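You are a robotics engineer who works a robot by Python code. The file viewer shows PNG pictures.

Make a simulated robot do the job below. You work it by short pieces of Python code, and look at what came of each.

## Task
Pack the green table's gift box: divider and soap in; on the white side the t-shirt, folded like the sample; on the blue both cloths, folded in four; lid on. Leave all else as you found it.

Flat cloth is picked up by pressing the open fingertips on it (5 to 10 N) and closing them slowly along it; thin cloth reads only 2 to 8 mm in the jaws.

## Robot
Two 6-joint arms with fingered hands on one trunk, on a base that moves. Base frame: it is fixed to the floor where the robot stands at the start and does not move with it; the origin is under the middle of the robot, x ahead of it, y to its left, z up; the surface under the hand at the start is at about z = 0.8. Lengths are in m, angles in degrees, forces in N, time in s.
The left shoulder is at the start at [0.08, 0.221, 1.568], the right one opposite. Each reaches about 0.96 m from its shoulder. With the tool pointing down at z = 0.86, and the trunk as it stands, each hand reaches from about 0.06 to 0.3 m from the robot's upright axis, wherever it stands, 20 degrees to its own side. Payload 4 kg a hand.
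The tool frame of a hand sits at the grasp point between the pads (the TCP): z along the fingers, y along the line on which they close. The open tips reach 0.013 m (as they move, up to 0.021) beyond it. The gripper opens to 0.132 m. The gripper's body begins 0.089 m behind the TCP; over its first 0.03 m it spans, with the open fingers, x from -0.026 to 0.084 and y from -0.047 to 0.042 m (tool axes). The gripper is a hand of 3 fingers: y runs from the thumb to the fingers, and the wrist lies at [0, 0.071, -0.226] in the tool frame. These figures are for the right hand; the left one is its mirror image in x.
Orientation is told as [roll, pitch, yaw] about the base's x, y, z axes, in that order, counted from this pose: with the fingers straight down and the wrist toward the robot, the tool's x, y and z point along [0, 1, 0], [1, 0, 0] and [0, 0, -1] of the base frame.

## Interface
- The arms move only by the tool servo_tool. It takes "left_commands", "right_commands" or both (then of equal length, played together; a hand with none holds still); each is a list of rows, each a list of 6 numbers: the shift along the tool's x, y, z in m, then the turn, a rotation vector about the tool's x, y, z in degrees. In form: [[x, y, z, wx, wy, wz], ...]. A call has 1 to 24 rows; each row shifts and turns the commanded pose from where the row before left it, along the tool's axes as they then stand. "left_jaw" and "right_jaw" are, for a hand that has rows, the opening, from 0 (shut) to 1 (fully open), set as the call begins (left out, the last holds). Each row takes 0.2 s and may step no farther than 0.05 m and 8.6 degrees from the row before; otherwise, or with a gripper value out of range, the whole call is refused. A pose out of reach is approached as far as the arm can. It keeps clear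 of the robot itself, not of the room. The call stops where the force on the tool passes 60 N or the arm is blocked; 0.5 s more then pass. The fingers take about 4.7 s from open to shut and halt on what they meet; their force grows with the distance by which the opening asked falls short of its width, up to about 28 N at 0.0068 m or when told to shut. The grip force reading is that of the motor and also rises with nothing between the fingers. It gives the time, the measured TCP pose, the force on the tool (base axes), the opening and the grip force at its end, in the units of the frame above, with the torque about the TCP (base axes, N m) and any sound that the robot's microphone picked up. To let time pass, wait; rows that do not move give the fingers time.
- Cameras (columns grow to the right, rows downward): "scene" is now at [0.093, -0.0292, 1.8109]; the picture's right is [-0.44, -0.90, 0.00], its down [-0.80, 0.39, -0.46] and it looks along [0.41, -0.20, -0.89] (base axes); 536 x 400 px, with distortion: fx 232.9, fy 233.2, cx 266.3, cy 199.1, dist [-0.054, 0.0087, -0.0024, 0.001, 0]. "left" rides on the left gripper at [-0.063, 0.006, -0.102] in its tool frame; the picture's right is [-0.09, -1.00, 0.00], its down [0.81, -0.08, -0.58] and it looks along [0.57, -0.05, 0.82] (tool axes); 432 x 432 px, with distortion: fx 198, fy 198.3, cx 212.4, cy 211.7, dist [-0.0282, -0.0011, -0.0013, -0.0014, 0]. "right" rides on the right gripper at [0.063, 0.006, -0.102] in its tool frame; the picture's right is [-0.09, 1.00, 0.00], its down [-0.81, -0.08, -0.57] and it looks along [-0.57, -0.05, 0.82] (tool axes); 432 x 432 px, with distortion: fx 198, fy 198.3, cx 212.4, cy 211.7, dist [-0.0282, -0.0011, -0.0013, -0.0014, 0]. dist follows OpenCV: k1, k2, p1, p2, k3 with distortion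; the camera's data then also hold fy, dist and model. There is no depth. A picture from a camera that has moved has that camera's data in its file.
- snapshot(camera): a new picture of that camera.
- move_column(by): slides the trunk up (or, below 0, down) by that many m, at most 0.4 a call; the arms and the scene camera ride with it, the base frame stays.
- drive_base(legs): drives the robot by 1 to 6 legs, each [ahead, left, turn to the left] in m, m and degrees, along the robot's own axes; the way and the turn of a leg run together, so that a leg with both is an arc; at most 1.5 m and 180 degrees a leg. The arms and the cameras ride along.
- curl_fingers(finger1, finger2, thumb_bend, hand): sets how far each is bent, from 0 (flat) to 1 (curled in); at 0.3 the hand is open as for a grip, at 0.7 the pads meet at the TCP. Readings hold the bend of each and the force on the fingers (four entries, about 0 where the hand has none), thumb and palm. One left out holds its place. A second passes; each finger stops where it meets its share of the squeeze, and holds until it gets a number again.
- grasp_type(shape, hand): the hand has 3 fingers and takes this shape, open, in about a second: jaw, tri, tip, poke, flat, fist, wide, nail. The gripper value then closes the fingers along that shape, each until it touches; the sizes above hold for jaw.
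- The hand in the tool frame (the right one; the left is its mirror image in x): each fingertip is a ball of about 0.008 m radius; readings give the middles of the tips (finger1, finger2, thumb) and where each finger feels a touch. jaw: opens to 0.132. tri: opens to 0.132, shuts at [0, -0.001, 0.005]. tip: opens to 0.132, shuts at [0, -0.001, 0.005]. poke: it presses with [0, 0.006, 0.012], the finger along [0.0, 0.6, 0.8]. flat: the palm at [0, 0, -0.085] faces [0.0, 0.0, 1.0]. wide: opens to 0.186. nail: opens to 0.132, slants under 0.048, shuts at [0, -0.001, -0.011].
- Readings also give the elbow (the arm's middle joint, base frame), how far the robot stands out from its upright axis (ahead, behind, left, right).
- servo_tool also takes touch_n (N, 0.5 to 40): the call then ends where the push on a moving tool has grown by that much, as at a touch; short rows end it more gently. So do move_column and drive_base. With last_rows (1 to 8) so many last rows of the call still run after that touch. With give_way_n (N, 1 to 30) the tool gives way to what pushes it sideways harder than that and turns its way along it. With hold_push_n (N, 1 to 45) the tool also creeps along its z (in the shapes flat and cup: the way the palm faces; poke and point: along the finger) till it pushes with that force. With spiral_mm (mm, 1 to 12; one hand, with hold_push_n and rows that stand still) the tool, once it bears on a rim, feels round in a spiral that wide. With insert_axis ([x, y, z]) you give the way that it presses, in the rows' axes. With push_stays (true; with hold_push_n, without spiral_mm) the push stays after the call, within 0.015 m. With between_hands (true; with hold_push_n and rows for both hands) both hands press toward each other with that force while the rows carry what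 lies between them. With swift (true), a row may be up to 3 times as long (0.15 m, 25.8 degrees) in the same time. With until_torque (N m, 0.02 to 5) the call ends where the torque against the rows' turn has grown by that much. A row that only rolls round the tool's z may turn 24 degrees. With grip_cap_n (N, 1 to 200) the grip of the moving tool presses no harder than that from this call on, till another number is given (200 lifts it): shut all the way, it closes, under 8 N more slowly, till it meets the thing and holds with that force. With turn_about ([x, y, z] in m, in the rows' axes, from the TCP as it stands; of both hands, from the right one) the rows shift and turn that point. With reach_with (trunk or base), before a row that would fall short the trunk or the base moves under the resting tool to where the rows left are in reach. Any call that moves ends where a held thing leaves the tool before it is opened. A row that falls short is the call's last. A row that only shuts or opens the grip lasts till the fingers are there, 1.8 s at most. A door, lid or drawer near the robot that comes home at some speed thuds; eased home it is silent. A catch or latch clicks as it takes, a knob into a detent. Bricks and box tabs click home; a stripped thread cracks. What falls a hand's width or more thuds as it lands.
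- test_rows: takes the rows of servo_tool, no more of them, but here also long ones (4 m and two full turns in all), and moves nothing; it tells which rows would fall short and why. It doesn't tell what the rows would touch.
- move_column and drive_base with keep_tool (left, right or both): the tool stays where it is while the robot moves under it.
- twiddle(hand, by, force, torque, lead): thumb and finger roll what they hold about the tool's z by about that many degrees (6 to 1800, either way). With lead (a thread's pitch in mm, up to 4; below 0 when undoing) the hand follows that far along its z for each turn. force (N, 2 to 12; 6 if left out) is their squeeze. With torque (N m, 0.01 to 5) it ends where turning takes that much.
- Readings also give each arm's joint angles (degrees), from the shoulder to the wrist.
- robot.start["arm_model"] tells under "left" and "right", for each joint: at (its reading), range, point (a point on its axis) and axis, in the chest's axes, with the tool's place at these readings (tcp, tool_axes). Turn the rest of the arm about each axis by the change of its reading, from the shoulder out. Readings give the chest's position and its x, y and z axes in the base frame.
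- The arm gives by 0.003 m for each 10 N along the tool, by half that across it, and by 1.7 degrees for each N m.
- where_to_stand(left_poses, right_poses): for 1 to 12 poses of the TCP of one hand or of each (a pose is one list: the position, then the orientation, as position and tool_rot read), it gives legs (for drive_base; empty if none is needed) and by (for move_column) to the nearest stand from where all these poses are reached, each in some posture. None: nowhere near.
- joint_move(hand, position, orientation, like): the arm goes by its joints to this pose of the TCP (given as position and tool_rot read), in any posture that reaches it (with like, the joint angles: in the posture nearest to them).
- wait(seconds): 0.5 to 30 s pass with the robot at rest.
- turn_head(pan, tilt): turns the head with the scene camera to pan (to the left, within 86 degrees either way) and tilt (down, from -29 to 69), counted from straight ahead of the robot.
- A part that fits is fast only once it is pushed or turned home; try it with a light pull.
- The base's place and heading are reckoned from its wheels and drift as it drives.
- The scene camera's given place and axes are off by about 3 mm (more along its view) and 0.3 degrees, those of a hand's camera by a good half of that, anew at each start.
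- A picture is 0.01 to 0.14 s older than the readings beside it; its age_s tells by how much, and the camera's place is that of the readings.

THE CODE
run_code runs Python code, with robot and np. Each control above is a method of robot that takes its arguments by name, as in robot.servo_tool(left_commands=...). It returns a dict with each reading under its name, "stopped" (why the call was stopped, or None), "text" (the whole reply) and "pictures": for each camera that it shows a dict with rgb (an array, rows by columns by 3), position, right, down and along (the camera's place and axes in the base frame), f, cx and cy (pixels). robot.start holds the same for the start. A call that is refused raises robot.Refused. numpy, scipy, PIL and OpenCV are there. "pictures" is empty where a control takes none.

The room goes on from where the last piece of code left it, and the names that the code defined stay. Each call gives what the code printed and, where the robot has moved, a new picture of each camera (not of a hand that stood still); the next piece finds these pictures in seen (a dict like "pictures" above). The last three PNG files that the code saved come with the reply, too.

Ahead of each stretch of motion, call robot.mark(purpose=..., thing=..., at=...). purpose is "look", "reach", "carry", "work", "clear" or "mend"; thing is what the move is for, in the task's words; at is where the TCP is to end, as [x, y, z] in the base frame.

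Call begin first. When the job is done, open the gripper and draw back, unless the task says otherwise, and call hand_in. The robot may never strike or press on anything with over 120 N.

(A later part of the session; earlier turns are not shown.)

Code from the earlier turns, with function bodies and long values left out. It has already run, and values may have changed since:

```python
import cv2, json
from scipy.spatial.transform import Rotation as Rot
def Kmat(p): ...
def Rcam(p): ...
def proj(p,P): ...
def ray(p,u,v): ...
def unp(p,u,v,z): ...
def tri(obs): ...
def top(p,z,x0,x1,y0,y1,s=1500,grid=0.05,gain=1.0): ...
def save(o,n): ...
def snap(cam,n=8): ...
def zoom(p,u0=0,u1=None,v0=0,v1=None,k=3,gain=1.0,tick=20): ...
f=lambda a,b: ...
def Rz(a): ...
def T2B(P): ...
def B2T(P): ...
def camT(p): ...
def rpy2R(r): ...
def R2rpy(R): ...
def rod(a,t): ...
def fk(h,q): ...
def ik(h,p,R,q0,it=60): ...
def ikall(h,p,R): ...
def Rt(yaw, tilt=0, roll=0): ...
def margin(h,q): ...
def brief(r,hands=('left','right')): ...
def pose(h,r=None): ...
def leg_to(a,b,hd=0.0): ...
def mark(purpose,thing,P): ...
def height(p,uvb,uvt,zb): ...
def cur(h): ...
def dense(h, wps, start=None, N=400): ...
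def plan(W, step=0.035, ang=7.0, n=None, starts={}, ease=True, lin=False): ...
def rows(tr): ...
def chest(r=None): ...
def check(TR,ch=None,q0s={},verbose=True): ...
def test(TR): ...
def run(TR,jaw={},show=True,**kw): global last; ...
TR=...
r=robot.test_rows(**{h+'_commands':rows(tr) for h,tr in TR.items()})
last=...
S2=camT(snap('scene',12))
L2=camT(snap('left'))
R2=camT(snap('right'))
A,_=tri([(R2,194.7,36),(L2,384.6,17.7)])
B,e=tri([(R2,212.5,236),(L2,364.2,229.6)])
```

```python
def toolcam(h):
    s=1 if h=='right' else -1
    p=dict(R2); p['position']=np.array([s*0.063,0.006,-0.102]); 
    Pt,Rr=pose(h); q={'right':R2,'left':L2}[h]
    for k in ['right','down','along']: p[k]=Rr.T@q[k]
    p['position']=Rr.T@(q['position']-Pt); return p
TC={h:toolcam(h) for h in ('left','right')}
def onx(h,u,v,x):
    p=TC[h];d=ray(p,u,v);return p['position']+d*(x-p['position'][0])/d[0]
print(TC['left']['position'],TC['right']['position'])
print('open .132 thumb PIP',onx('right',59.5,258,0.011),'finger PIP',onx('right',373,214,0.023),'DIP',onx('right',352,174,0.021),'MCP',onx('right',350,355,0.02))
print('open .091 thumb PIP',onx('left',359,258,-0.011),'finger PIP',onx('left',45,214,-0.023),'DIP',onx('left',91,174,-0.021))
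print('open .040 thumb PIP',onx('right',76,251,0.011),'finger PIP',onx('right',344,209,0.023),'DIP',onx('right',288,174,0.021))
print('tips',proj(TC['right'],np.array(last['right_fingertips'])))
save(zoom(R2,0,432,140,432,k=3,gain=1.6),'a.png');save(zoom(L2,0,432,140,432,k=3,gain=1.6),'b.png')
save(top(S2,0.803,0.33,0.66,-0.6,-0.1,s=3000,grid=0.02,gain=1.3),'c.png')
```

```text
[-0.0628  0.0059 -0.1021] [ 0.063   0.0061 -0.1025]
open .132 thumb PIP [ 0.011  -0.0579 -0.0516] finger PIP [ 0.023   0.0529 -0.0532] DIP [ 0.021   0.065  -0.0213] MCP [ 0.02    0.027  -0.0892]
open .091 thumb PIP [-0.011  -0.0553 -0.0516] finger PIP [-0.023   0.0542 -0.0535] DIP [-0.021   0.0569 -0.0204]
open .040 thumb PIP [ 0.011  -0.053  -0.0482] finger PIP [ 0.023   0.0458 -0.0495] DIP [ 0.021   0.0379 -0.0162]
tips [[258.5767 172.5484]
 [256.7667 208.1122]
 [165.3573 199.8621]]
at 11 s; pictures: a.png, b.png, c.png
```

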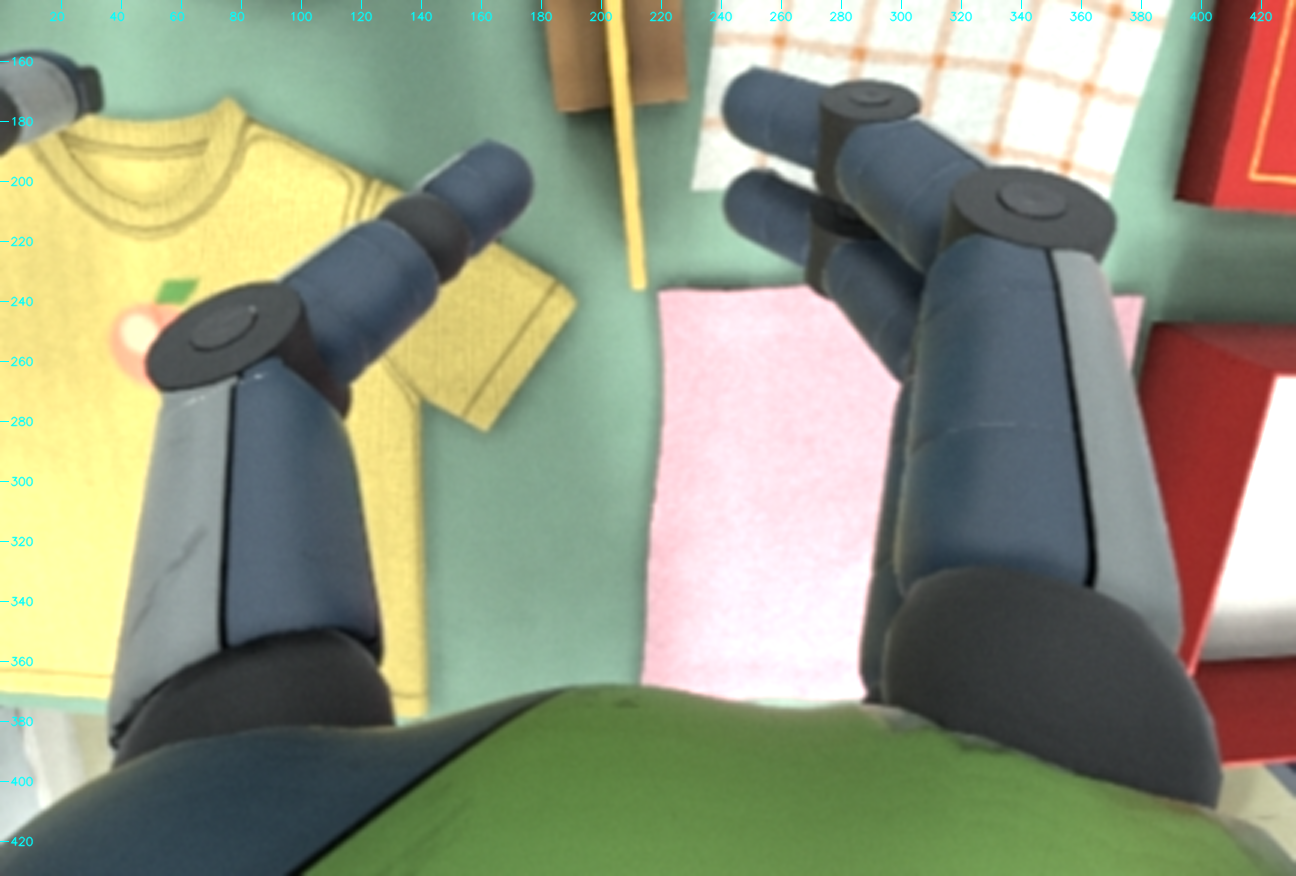

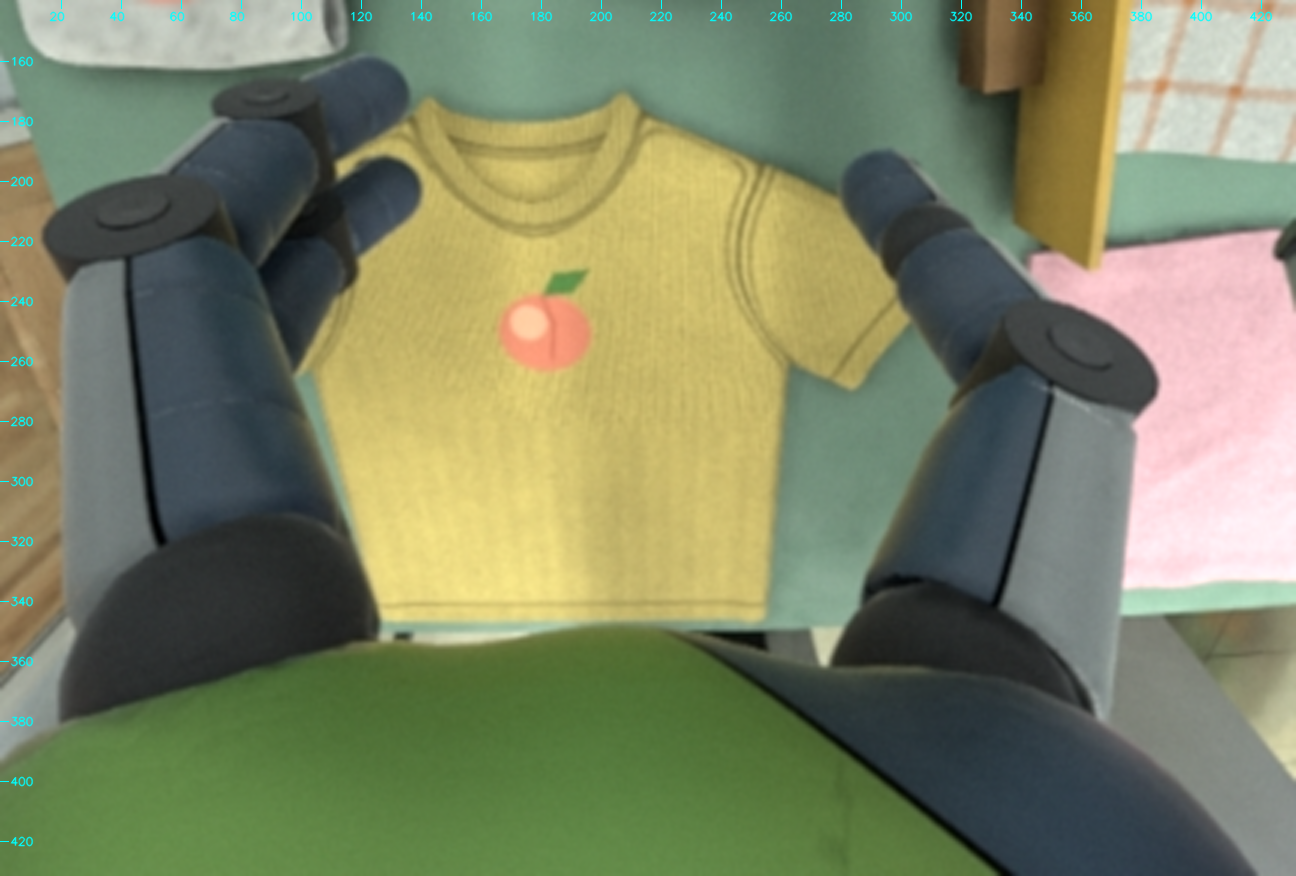

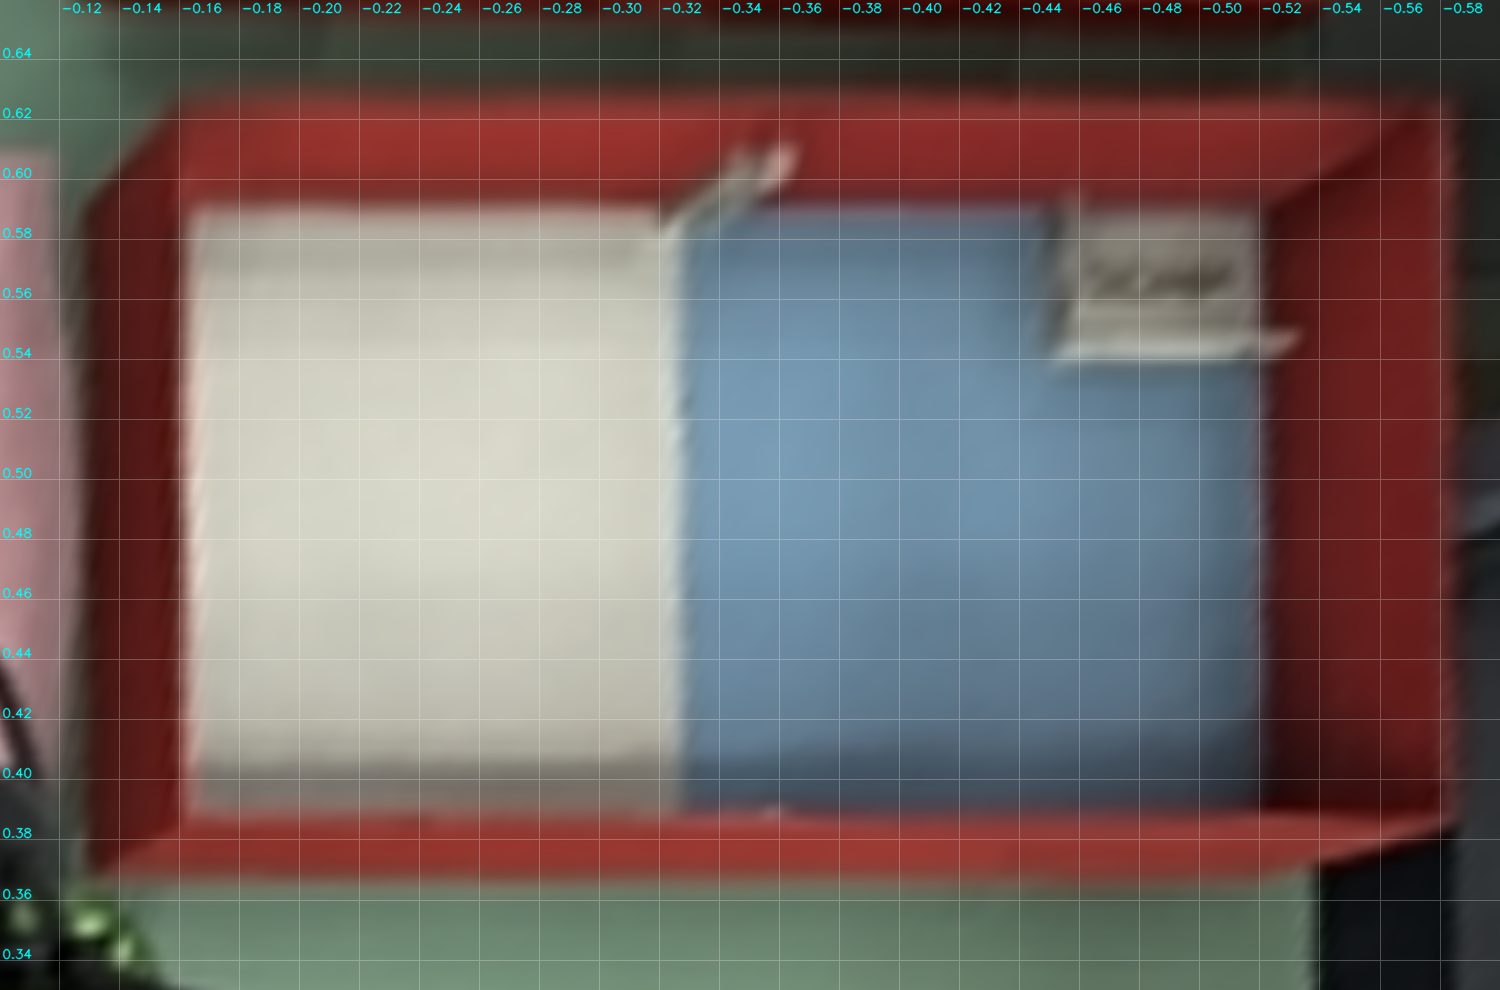

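```python
Rd=Rz(7.5)@Rt(-90,25); Rs=Rz(-8.7)@Rt(90,15)
Pd=np.array([0.7285,0.1606,0.843])-0.0045*Rd[:,2]
Ps=np.array([0.764,0.327,0.820])-0.0045*Rs[:,2]
TR=plan({'left':[(Ps-0.05*Rs[:,2],Rs),(Ps,Rs)],'right':[(Pd-0.05*Rd[:,2],Rd),(Pd,Rd)]},step=0.025)
check(TR)
r=robot.test_rows(**{h+'_commands':rows(tr) for h,tr in TR.items()}); print(r['text'][:300])
if 'fall short' not in r['text']:
    mark('reach','divider and soap',Pd)
    run(TR,jaw={'left':0.65,'right':0.2}); print(Pd,Ps)
```

```text
left n 8 min margin 22 max dq 9 max err 0.0000 qend [ -7.  42.  34.  44. -69.  69.] wrist [0.716 0.406 1.042] elbow [0.395 0.445 1.162]
right n 8 min margin 23 max dq 6 max err 0.0000 qend [ -4.  22.  69.  43. -74.  72.] wrist [0.641 0.078 1.052] elbow [0.3   0.05  1.084]
every row is in reach
left fingertips at the last pose, as now bent (base frame): [[0.871, 0.021, 0.823], [0.851, 0.034, 0.817], [0.801, -0.064, 0.82]]
right fingertips at the last pose, as now bent (base frame): [[0.732, -0.185, 0.847], [0.711, -0.179, 0.837], [0.738, -0.127, 0.843]]
t 13.6 stopped None base [0.0431 0.2553] 0.5 chest z 1.4175
  left [0.7636 0.3278 0.8241] [-15.3  -0.3  81.3] F [0.9 0.4 0. ] Tq [-0.07  0.12 -0.05] open 0.0858 grip 0.2 ff [0.0, 0.0, 0.1, 0.0, 0.0, 0.0] q [-7.5, 39.6, 0.0, 38.3, 43.2, -70.4, 70.2]
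  right [0.7259 0.1599 0.8465] [ 25.   -0.1 -82.6] F [-0.2  0.2 -0.9] Tq [ 0.  -0.1  0. ] open 0.0265 grip 0.1 ff [0.1, 0.0, 0.0, 0.1, 0.0, 0.1] q [-4.2, 21.1, 0.0, 70.6, 43.0, -74.0, 72.3]
   + left joints allow a turn about the tool's z of [20.0, -80.0]
   + right joints allow a turn about the tool's z of [80.0, -270.0]
[0.7266 0.1604 0.8471] [0.7628 0.3272 0.8243]
at 14 s; pictures: scene, right, left
```

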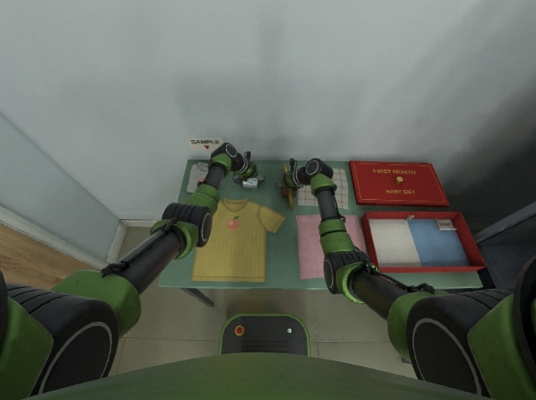

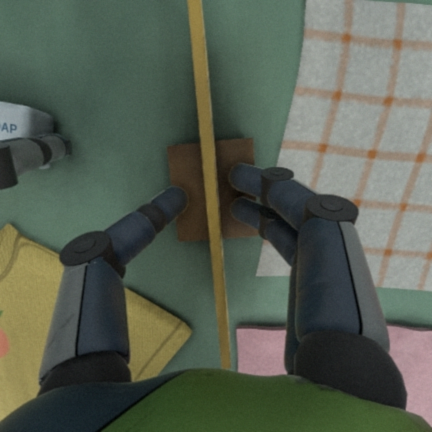

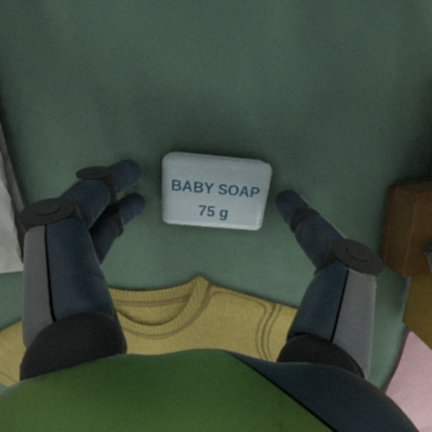

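```python
L3=camT(snap('left'));R3=camT(snap('right'))
save(top(L3,0.829,0.71,0.82,0.26,0.40,s=7000,grid=0.01,gain=1.5),'a.png')
save(top(R3,0.8597,0.6,0.86,0.10,0.22,s=4000,grid=0.01,gain=1.5),'b.png')
for h in ('left','right'):
    p,R=pose(h); print(h,p+np.array(last[h+'_fingertips'])@R.T)
print('soap B',tri([(L3,176,185.5),(L2,199.8,100.7)]),'g',tri([(L3,224,213),(L2,223.5,118.7)]))
```

```text
left [[0.7842 0.3763 0.8225]
 [0.7609 0.3804 0.8168]
 [0.7568 0.2762 0.8198]]
right [[0.741  0.1409 0.8472]
 [0.7195 0.1386 0.8366]
 [0.7239 0.1825 0.8426]]
soap B (array([0.774 , 0.3492, 0.8244]), [np.float64(0.0004), np.float64(0.0004)]) g (array([0.7544, 0.3218, 0.8234]), [np.float64(0.0005), np.float64(0.0005)])
at 14 s; pictures: a.png, b.png
```

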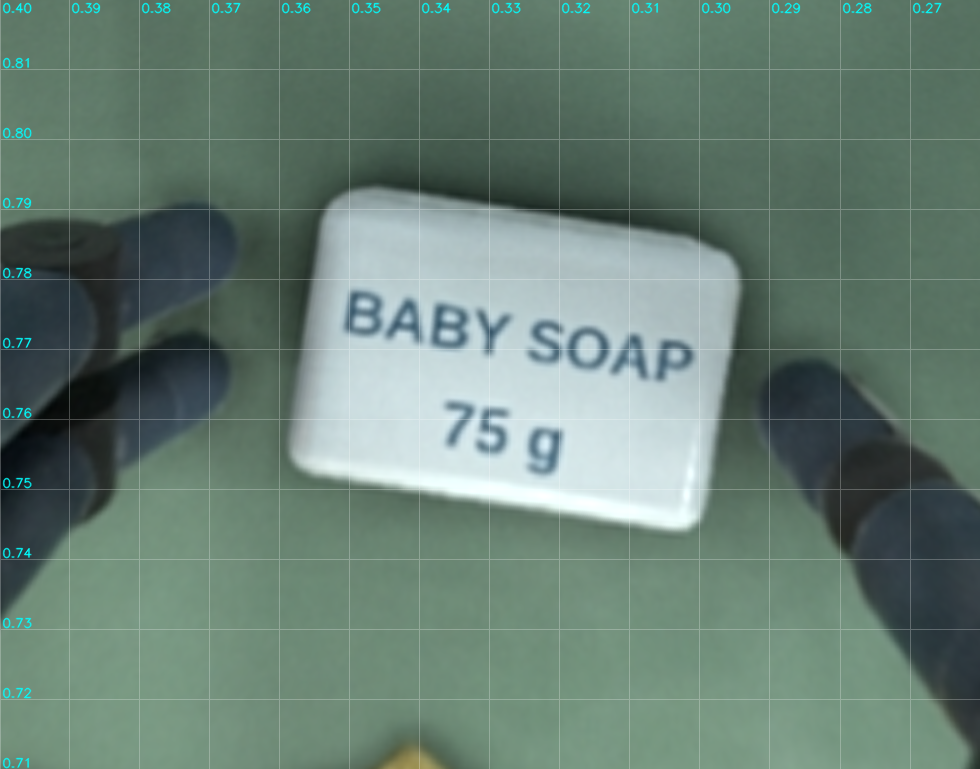

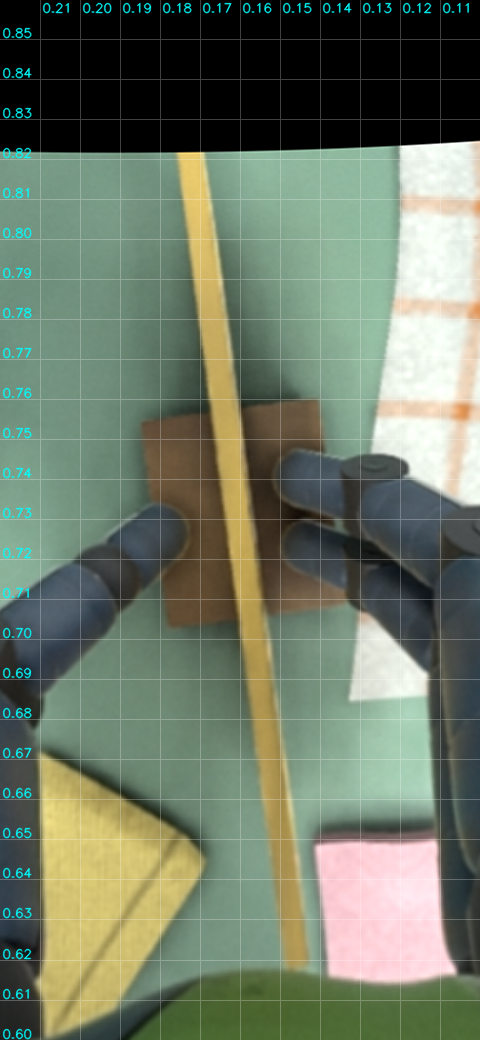

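```python
pl,Rl=cur('left');pr,Rr=cur('right')
tl=[(pl,Rl)]+[(pl+[0.001,-0.0012,-0.005],Rl)]*8
tr=[(pr,Rr)]*9
mark('reach','divider and soap',pr)
run({'left':tl,'right':tr},jaw={'left':0,'right':0},grip_cap_n=16)
print(last['left_fingertips'],last['right_fingertips'])
```

```text
t 16.3 stopped None base [0.0431 0.2553] 0.5 chest z 1.4175
  left [0.7643 0.3262 0.8191] [-15.3  -0.3  81.3] F [ 0.8  0.2 -0.1] Tq [-0.04  0.09 -0.05] open 0.0605 grip 16.4 ff [7.6, 7.6, 0.0, 0.0, 15.2, 0.1] q [-7.6, 40.4, 0.0, 36.0, 43.6, -69.2, 69.2]
  right [0.7263 0.16   0.8463] [ 25.   -0.1 -82.6] F [-0.9  0.3 -0.8] Tq [-0.04 -0.18 -0.04] open 0.0043 grip 15.9 ff [7.3, 7.3, 0.0, 0.0, 14.5, 0.1] q [-4.2, 21.0, 0.0, 70.6, 43.0, -74.0, 72.3]
   + left_mean force [0.87, -0.16, -0.23]
   + left_touch [[-0.0114, 0.0329, 0.0049], [0.0124, 0.0322, 0.0055], [-0.001, -0.0337, 0.0044]]
   + right_mean force [-0.51, 0.59, -0.68]
   + right_touch [[0.0119, 0.0022, 0.0038], [-0.0118, 0.0019, 0.0047], [0.0, -0.0035, 0.0035]]
   + left joints allow a turn about the tool's z of [10.0, -80.0]
   + right joints allow a turn about the tool's z of [80.0, -270.0]
[[-0.012, 0.0377, 0.0058], [0.0123, 0.0376, 0.0051], [-0.0001, -0.0394, 0.0036]] [[0.0122, 0.0074, 0.0045], [-0.0119, 0.0074, 0.0047], [0.0003, -0.01, 0.0031]]
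at 16 s; pictures: scene, right, left
```

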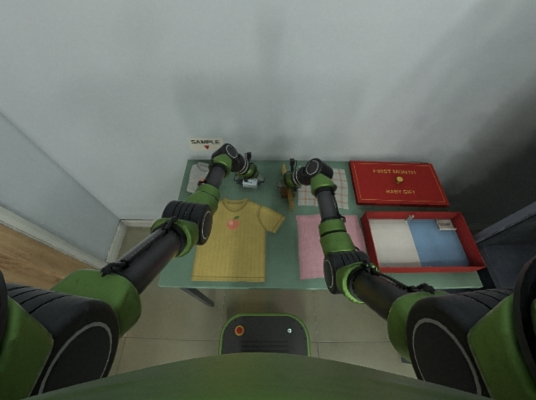

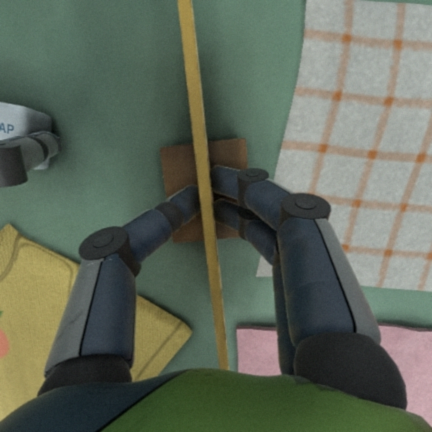

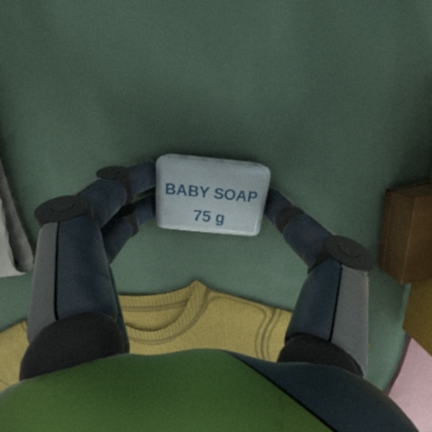

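```python
pl,Rl=cur('left');pr,Rr=cur('right')
TR=plan({'left':[(pl+[0,0,0.02],Rl),(pl+[-0.012,0,0.05],Rl)],'right':[(pr+[0,0,0.02],Rr),(pr+[0,0,0.05],Rr)]},step=0.015)
check(TR)
mark('carry','divider and soap',[0.4755,-0.339,0.95])
run(TR)
```

```text
left n 5 min margin 33 max dq 6 max err 0.0000 qend [ -8.  35.  54.  41. -78.  78.] wrist [0.704 0.404 1.087] elbow [0.366 0.447 1.132]
right n 5 min margin 35 max dq 2 max err 0.0000 qend [ -4.  22.  78.  42. -80.  78.] wrist [0.641 0.078 1.101] elbow [0.298 0.05  1.083]
t 17.7 stopped None base [0.0431 0.2553] 0.5 chest z 1.4175
  left [0.7514 0.3261 0.8695] [-15.3  -0.3  81.3] F [ 0.5  0.2 -1.7] Tq [-0.04  0.   -0.04] open 0.0605 grip 15.9 ff [7.6, 7.7, 0.0, 0.0, 15.2, 0.1] q [-7.8, 33.9, 0.0, 56.1, 41.0, -79.2, 78.8]
  right [0.7267 0.1598 0.8966] [ 25.   -0.1 -82.6] F [-0.4  0.9 -2.3] Tq [-0.07 -0.19 -0.08] open 0.0043 grip 15.9 ff [7.4, 7.3, 0.0, 0.0, 14.5, 0.0] q [-4.2, 21.1, 0.0, 78.9, 41.8, -80.2, 78.0]
   + left_touch [[-0.0104, 0.0331, 0.0048], [0.0122, 0.0329, 0.005], [0.0002, -0.0335, 0.0047]]
   + right_touch [[0.0122, 0.0025, 0.0032], [-0.0115, 0.002, 0.0054], [-0.0005, -0.004, 0.003]]
   + left joints allow a turn about the tool's z of [70.0, -80.0]
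   + right joints allow a turn about the tool's z of [80.0, -270.0]
at 18 s; pictures: scene, right, left
```

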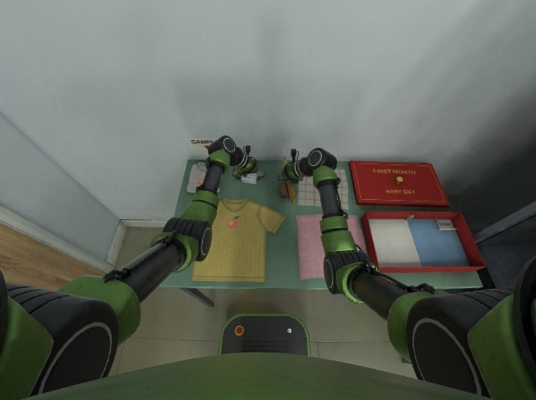

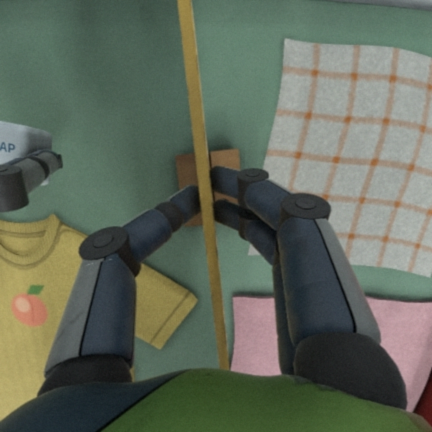

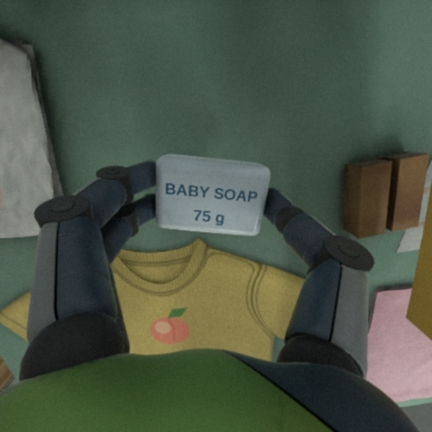

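```python
db=-0.24-0.2553
TR=plan({'left':[([0.66,0.34,0.94],Rt(88,15,-5)),([0.47,-0.15-db,0.965],Rt(90,15,-18))],'right':[([0.65,0.158,0.945],Rt(-86,25)),([0.4755,-0.339-db,0.955],Rt(-90,25))]},step=0.04)
check(TR)
r=robot.test_rows(**{h+'_commands':rows(tr) for h,tr in TR.items()}); print(r['text'][:100])
if 'fall short' not in r['text']:
    run(TR)
    last=robot.drive_base(legs=[leg_to(0.04,-0.24)]); brief(last)
```

```text
left n 9 min margin 19 max dq 14 max err 0.0000 qend [  0. -10. 125.  59. -96.  98.] wrist [0.42  0.482 1.151] elbow [0.094 0.478 1.042]
right n 9 min margin 16 max dq 9 max err 0.0000 qend [-10. -16. 131.  35. -84.  98.] wrist [0.38  0.086 1.159] elbow [0.061 0.024 1.047]
every row is in reach
left fingertips at the last pose, as now bent (base frame): [[0.601, 0.146, 0.
t 20.7 stopped None base [0.0431 0.2553] 0.5 chest z 1.4175
  left [0.4708 0.3466 0.9658] [-15.4  17.4  85.2] F [ 0.9 -0.  -1.3] Tq [-0.05  0.06 -0.11] open 0.0605 grip 15.7 ff [7.7, 7.7, 0.1, 0.1, 15.3, 0.0] q [0.7, -9.8, 0.0, 125.0, 58.9, -96.5, 98.3]
  right [0.4757 0.1567 0.9549] [ 25.2   0.2 -89.7] F [ 0.4  0.8 -1.9] Tq [-0.07 -0.06 -0.05] open 0.0043 grip 15.8 ff [7.3, 7.3, 0.0, 0.0, 14.6, 0.0] q [-10.5, -16.1, 0.0, 131.6, 35.1, -84.1, 97.9]
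   + left_touch [[-0.0122, 0.0323, 0.0052], [0.0124, 0.0327, 0.0049], [0.0004, -0.0331, 0.0044]]
   + right_touch [[0.0121, 0.0021, 0.0046], [-0.0122, 0.0023, 0.0031], [-0.0001, -0.0047, 0.002]]
   + left joints allow a turn about the tool's z of [30.0, -70.0]
   + right joints allow a turn about the tool's z of [60.0, -40.0]
t 24.1 stopped None base [ 0.0434 -0.2381] 0.2 chest z 1.4175
  left [ 0.4672 -0.1505  0.9658] [-15.4  17.3  84.7] F [ 0.4  0.4 -1.5] Tq [-0.1  -0.01 -0.07] open 0.0605 grip 16.0 ff [7.7, 7.7, 0.0, 0.0, 15.2, 0.0] q [0.6, -9.8, 0.0, 125.0, 58.9, -96.5, 98.3]
  right [ 0.4697 -0.3406  0.9544] [ 25.2   0.2 -90.2] F [-0.6  0.1 -1.6] Tq [ 0.02 -0.19 -0.02] open 0.0043 grip 16.5 ff [7.3, 7.1, 0.1, 0.1, 14.5, 0.0] q [-10.5, -16.3, 0.0, 131.6, 35.1, -84.0, 97.8]
   + left_touch [[-0.0115, 0.0324, 0.0045], [0.0127, 0.0335, 0.0052], [0.0003, -0.0338, 0.0045]]
   + right_touch [[0.0114, 0.0025, 0.0037], [-0.0127, 0.002, 0.0032], [-0.0006, -0.0036, 0.0023]]
at 24 s; pictures: scene, right, left
```

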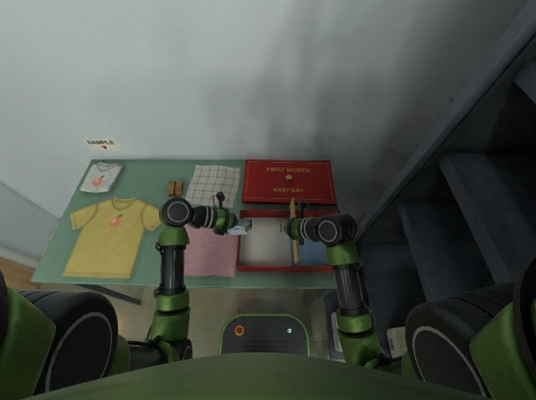

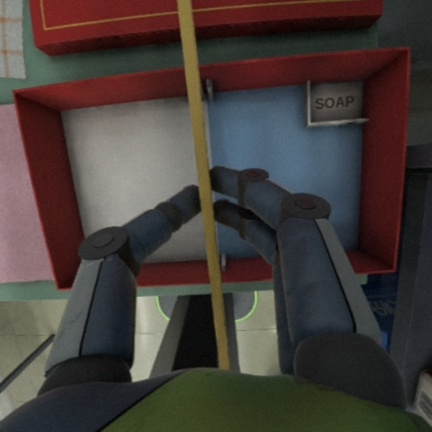

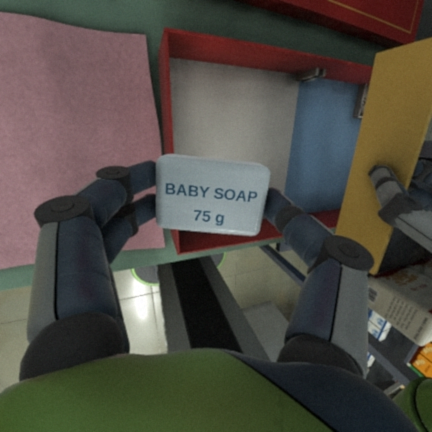

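```python
S4=camT(snap('scene',10));L4=camT(snap('left'));R4=camT(snap('right'))
save(zoom(R4,160,420,40,300,k=5,gain=1.9,tick=10),'a.png')
save(zoom(L4,270,432,20,300,k=5,gain=1.9,tick=10),'b.png')
save(top(R4,0.803,0.33,0.63,-0.58,-0.1,s=3000,grid=0.02,gain=1.8),'c.png')
```

```text
at 24 s; pictures: a.png, b.png, c.png
```

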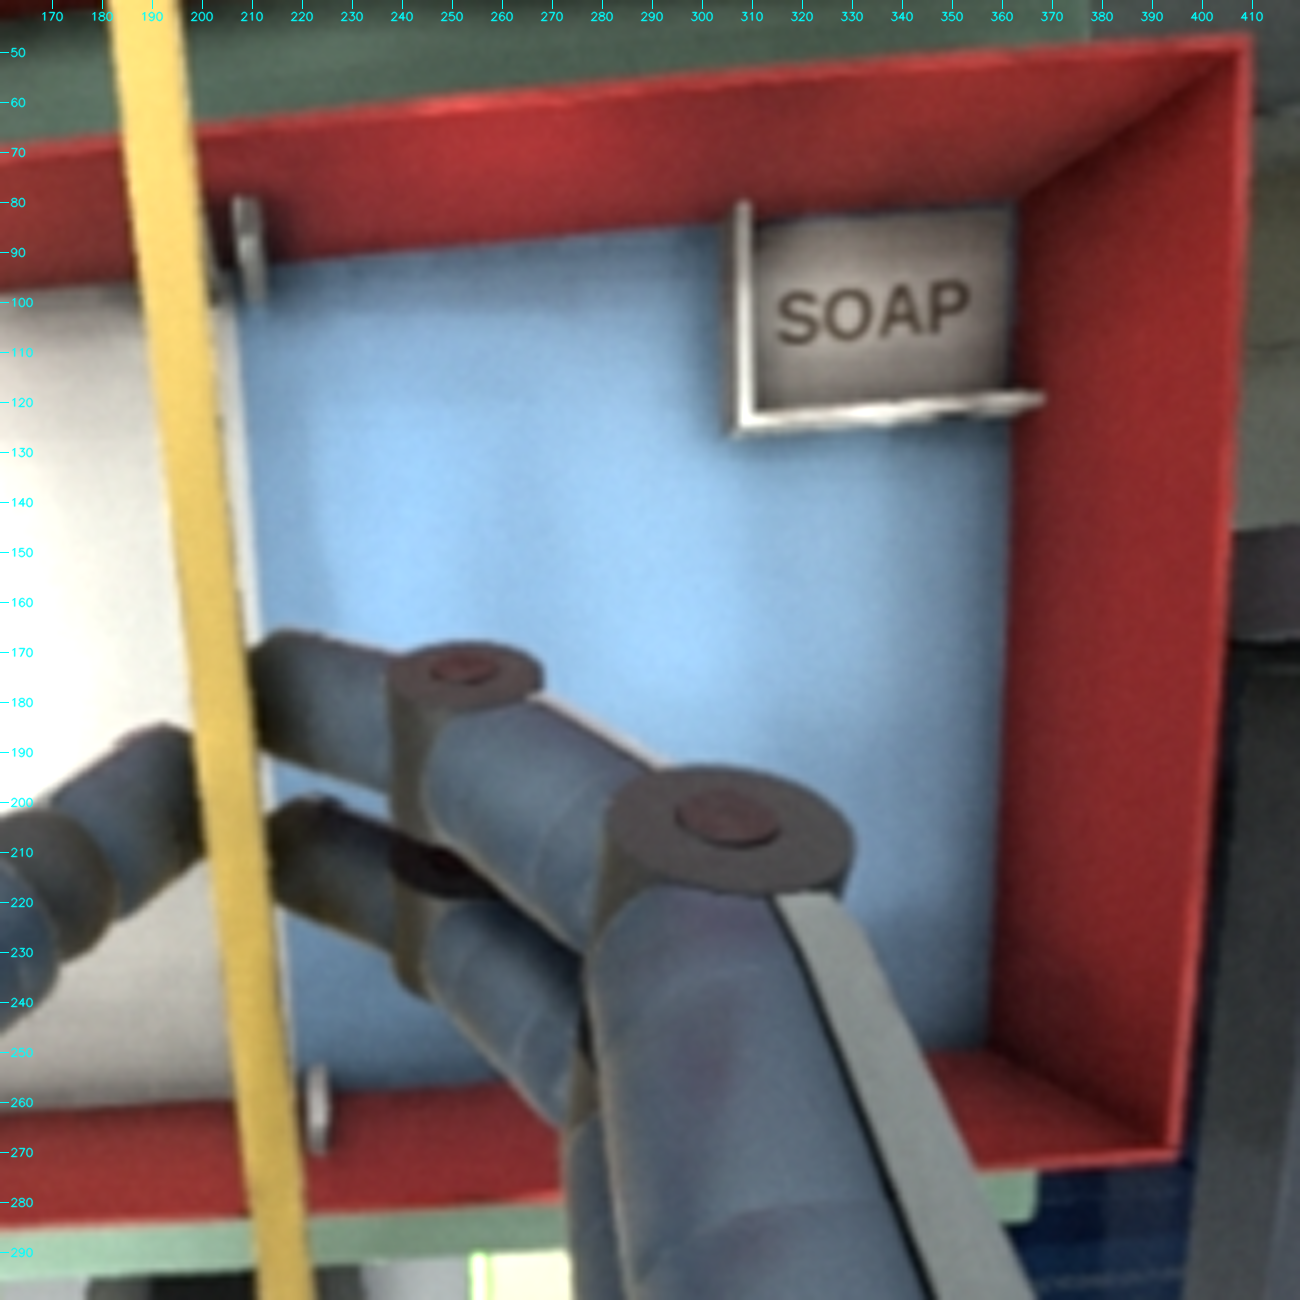

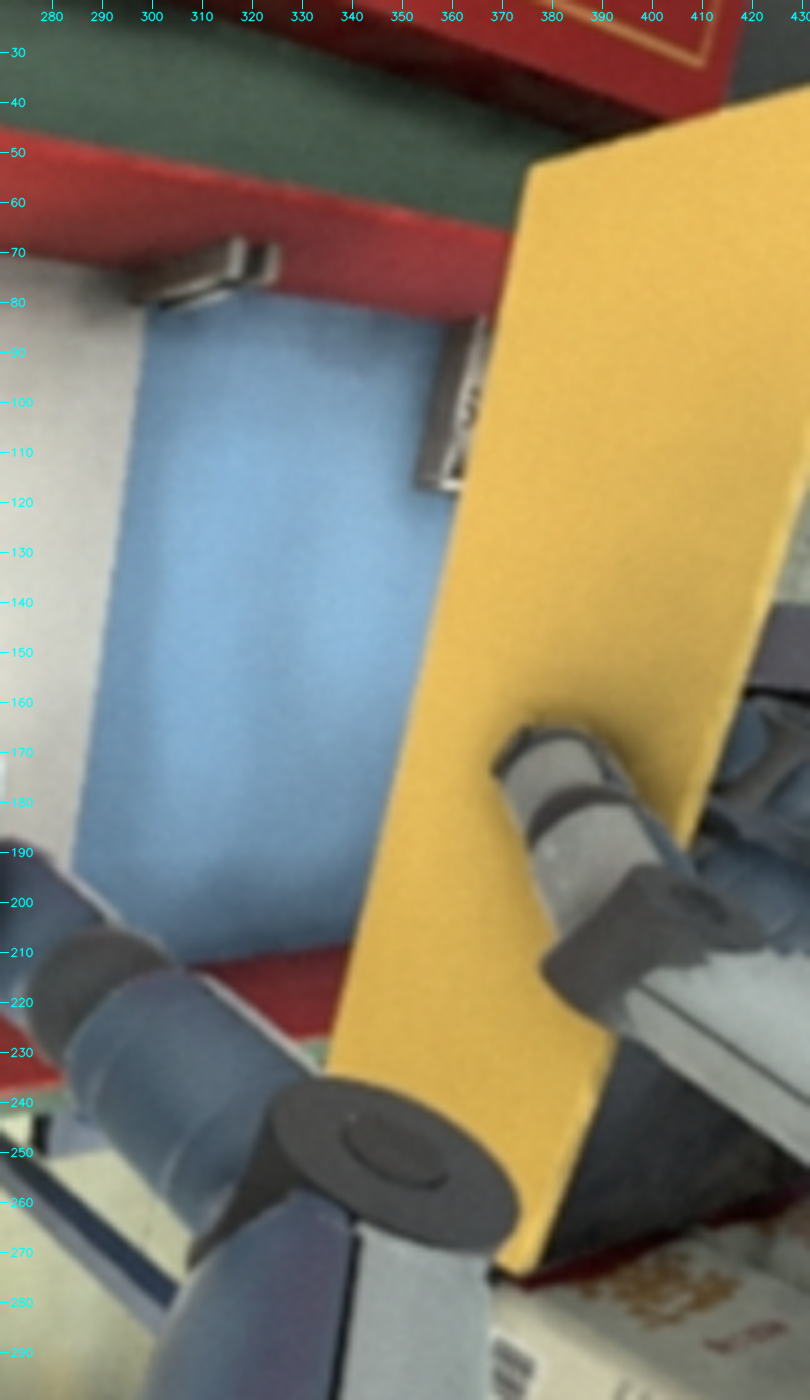

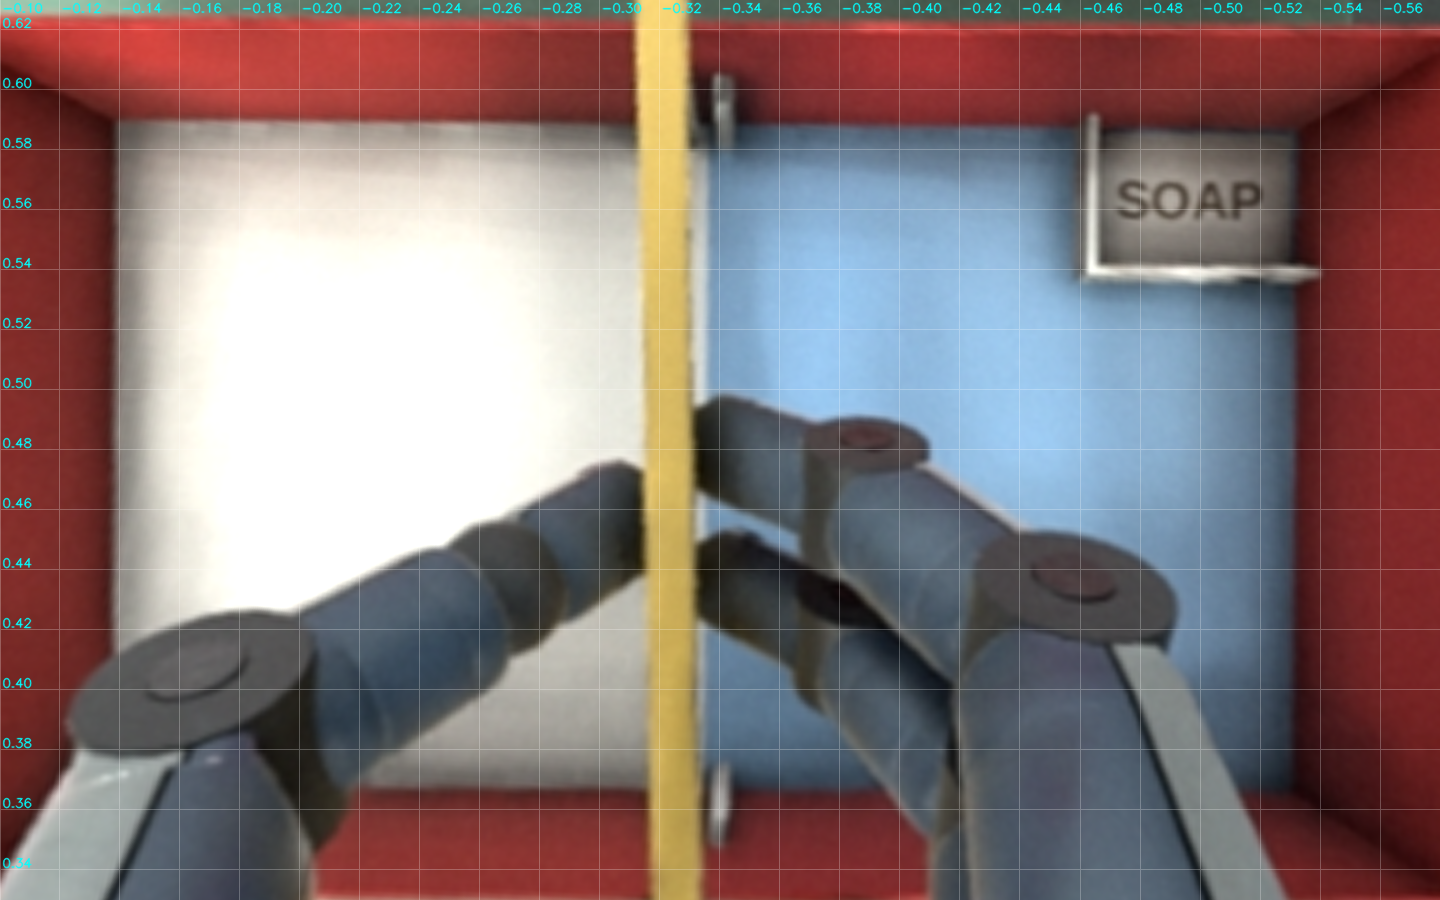

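```python
from scipy.optimize import least_squares
from scipy.ndimage import map_coordinates, gaussian_filter1d
def edges(p,A,B,n=15,w=3,sign=0,ch=None,minc=6):
    # subpixel edge points near the projected segment A-B (3D) or pixel segment (2D)
    A=np.array(A,float);B=np.array(B,float);t=np.linspace(0,1,n)[:,None]
    g=(lambda P:proj(p,P)) if len(A)==3 else (lambda P:P)
    uv=g(A+(B-A)*t);uv2=g(A+(B-A)*(t+1e-3));d=uv2-uv;d/=np.linalg.norm(d,axis=1)[:,None];nn=np.stack([-d[:,1],d[:,0]],1)
    s=np.arange(-w,w+.01,0.1);out=[];im=np.asarray(p['rgb'],np.float32)
    for q,m,dd in zip(uv,nn,d):
        pr=0
        for o in (-1.5,-.5,.5,1.5):
            xy=q+dd*o+s[:,None]*m
            pr=pr+np.stack([map_coordinates(im[...,c],[xy[:,1],xy[:,0]],order=1,mode='nearest') for c in range(3)],1)/4
        gr=gaussian_filter1d(pr,5,axis=0,order=1,mode='nearest')*10
        v=np.linalg.norm(gr,axis=1) if ch is None else gr@np.array(ch,float)*(sign or 1)
        if ch is not None and sign==0: v=np.abs(v)
        i=np.argmax(v)
        if v[i]>minc and 0<i<len(s)-1: out.append(q+s[i]*m)
    return np.array(out)
def rays(p,uv): return np.array([ray(p,*q) for q in uv])
def lineres(p,D,A,B):
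    n=np.cross(A-p['position'],B-p['position']);n/=np.linalg.norm(n);return D@n*p['f']
def overlay(p,segs,pts=[],k=3,box=None,gain=1.6):
    u0,u1,v0,v1=box or (0,p['rgb'].shape[1],0,p['rgb'].shape[0])
    o=zoom(p,u0,u1,v0,v1,k,gain)
    for A,B in segs:
        uv=proj(p,np.linspace(A,B,30)); uv=((uv-[u0,v0]+.5)*k)
        if np.abs(uv).max()<1e4: cv2.polylines(o,[np.round(uv*8).astype(np.int32)],False,(0,255,0),1,cv2.LINE_AA,3)
    for q in pts: cv2.circle(o,tuple(np.round((np.array(q)-[u0,v0]+.5)*k).astype(int).tolist()),2,(255,0,255),-1)
    return o
def onz(p,uv,z): return np.array([unp(p,*q,z) for q in uv])
def fitline(P,ax):  # coordinate ax as function of the other
    c=np.polyfit(P[:,1-ax],P[:,ax],1); return c,np.std(P[:,ax]-np.polyval(c,P[:,1-ax]))
zf=0.803
for nm,A,B,ax in [('far',[.589,-.15,zf],[.587,-.30,zf],0),('far2',[.588,-.36,zf],[.587,-.45,zf],0),('near',[.367,-.23,zf],[.367,-.31,zf],0),('near2',[.366,-.35,zf],[.366,-.39,zf],0),('left',[.43,-.138,zf],[.58,-.138,zf],1),('right',[.38,-.53,zf],[.52,-.532,zf],1),('mid',[.505,-.336,zf],[.575,-.336,zf],1)]:
    P=onz(R4,edges(R4,A,B,w=1.8 if nm=='mid' else 3),zf);c,s=fitline(P,ax);print(nm,P.mean(0),np.degrees(c[0]).round(2),round(s,4))
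print('cam',R4['position'],L4['position'])
print('rib far right',unp(R4,208.7,81,0.842),'near right',unp(R4,223.3,267,0.842))
print('rib from left cam',tri([(R4,208.9,81.5),(L4,323.8,72)]),unp(L4,317,70.7,0.842),unp(L4,323.8,72,0.842))
print('pocket corner',tri([(R4,307.7,125),(L4,357.5,117.3)]))
pr,Rr=cur('right');zt=pr[2]+0.0134
El=edges(R4,(179,10),(214,350),n=30,w=4,ch=[1,0.5,-1.5]);Er=edges(R4,(191.7,10),(227,350),n=30,w=4,ch=[1,0.5,-1.5])
for E in (El,Er):
    P=onz(R4,E,zt);c,s=fitline(P,1);print('top edge',np.polyval(c,pr[0]),np.degrees(c[0]),s)
save(overlay(R4,[],list(El)+list(Er)),'a.png')
Eb=edges(L4,(374.5,58),(336.5,228),n=15);Et=edges(L4,(430,120),(408.5,185),n=6);Et2=edges(L4,(392,230),(379,268),n=6);Ef=edges(L4,(380,51),(428,38),n=8)
save(overlay(L4,[],list(Eb)+list(Et)+list(Et2)+list(Ef)),'b.png')
def divc(x):
    R=Rot.from_euler('xyz',x[3:],degrees=True).as_matrix()
    return lambda i,j,k:x[:3]+R@np.array([i*0.109,j*0.003,k*0.0275])
DD=[rays(R4,El),rays(R4,Er),rays(L4,Eb),rays(L4,np.vstack([Et,Et2])),rays(L4,Ef)]
def res(x):
    c=divc(x)
    r1=lineres(R4,DD[0],c(-1,1,1),c(1,1,1));r2=lineres(R4,DD[1],c(-1,-1,1),c(1,-1,1))
    return np.r_[r1,r2,lineres(L4,DD[2],c(-1,1,-1),c(1,1,-1)),lineres(L4,DD[3],c(-1,-1,1),c(1,-1,1)),lineres(L4,DD[4],c(1,1,-1),c(1,1,1)),3*(proj(L4,c(-1,1,1))-[375,274.3])]
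s=least_squares(res,np.r_[pr+[0.002,0,-0.014],0,0,0],loss='soft_l1',x_scale=[.001]*3+[1]*3);print(s.x,np.std(s.fun),pr)
```

```text
far [ 0.5893 -0.225   0.803 ] 0.53 0.0001
far2 [ 0.5881 -0.405   0.803 ] 0.49 0.0001
near [ 0.3673 -0.27    0.803 ] 0.06 0.0002
near2 [ 0.3668 -0.37    0.803 ] 0.47 0.0003
left [ 0.505  -0.1383  0.803 ] -0.32 0.0002
right [ 0.45   -0.5313  0.803 ] -0.56 0.0001
mid [ 0.54   -0.3358  0.803 ] -0.45 0.0001
cam [ 0.4829 -0.3471  1.0739] [ 0.5041 -0.1136  1.074 ]
rib far right [ 0.5854 -0.342   0.842 ] near right [ 0.3718 -0.3407  0.842 ]
rib from left cam (array([ 0.5824, -0.342 ,  0.8419]), [np.float64(0.0023), np.float64(0.0023)]) [ 0.5803 -0.3295  0.842 ] [ 0.58   -0.3408  0.842 ]
pocket corner (array([ 0.5352, -0.4587,  0.8118]), [np.float64(0.0013), np.float64(0.0013)])
top edge -0.33459352019384747 0.8898353842415689 0.00016141019537353721
top edge -0.3409131320329018 0.9426223498805294 0.00014105646381619425
[ 0.4707 -0.3366  0.9402  2.4908  0.0409  0.9433] 0.7929369226619055 [ 0.4697 -0.3406  0.9544]
at 24 s; pictures: a.png, b.png
```

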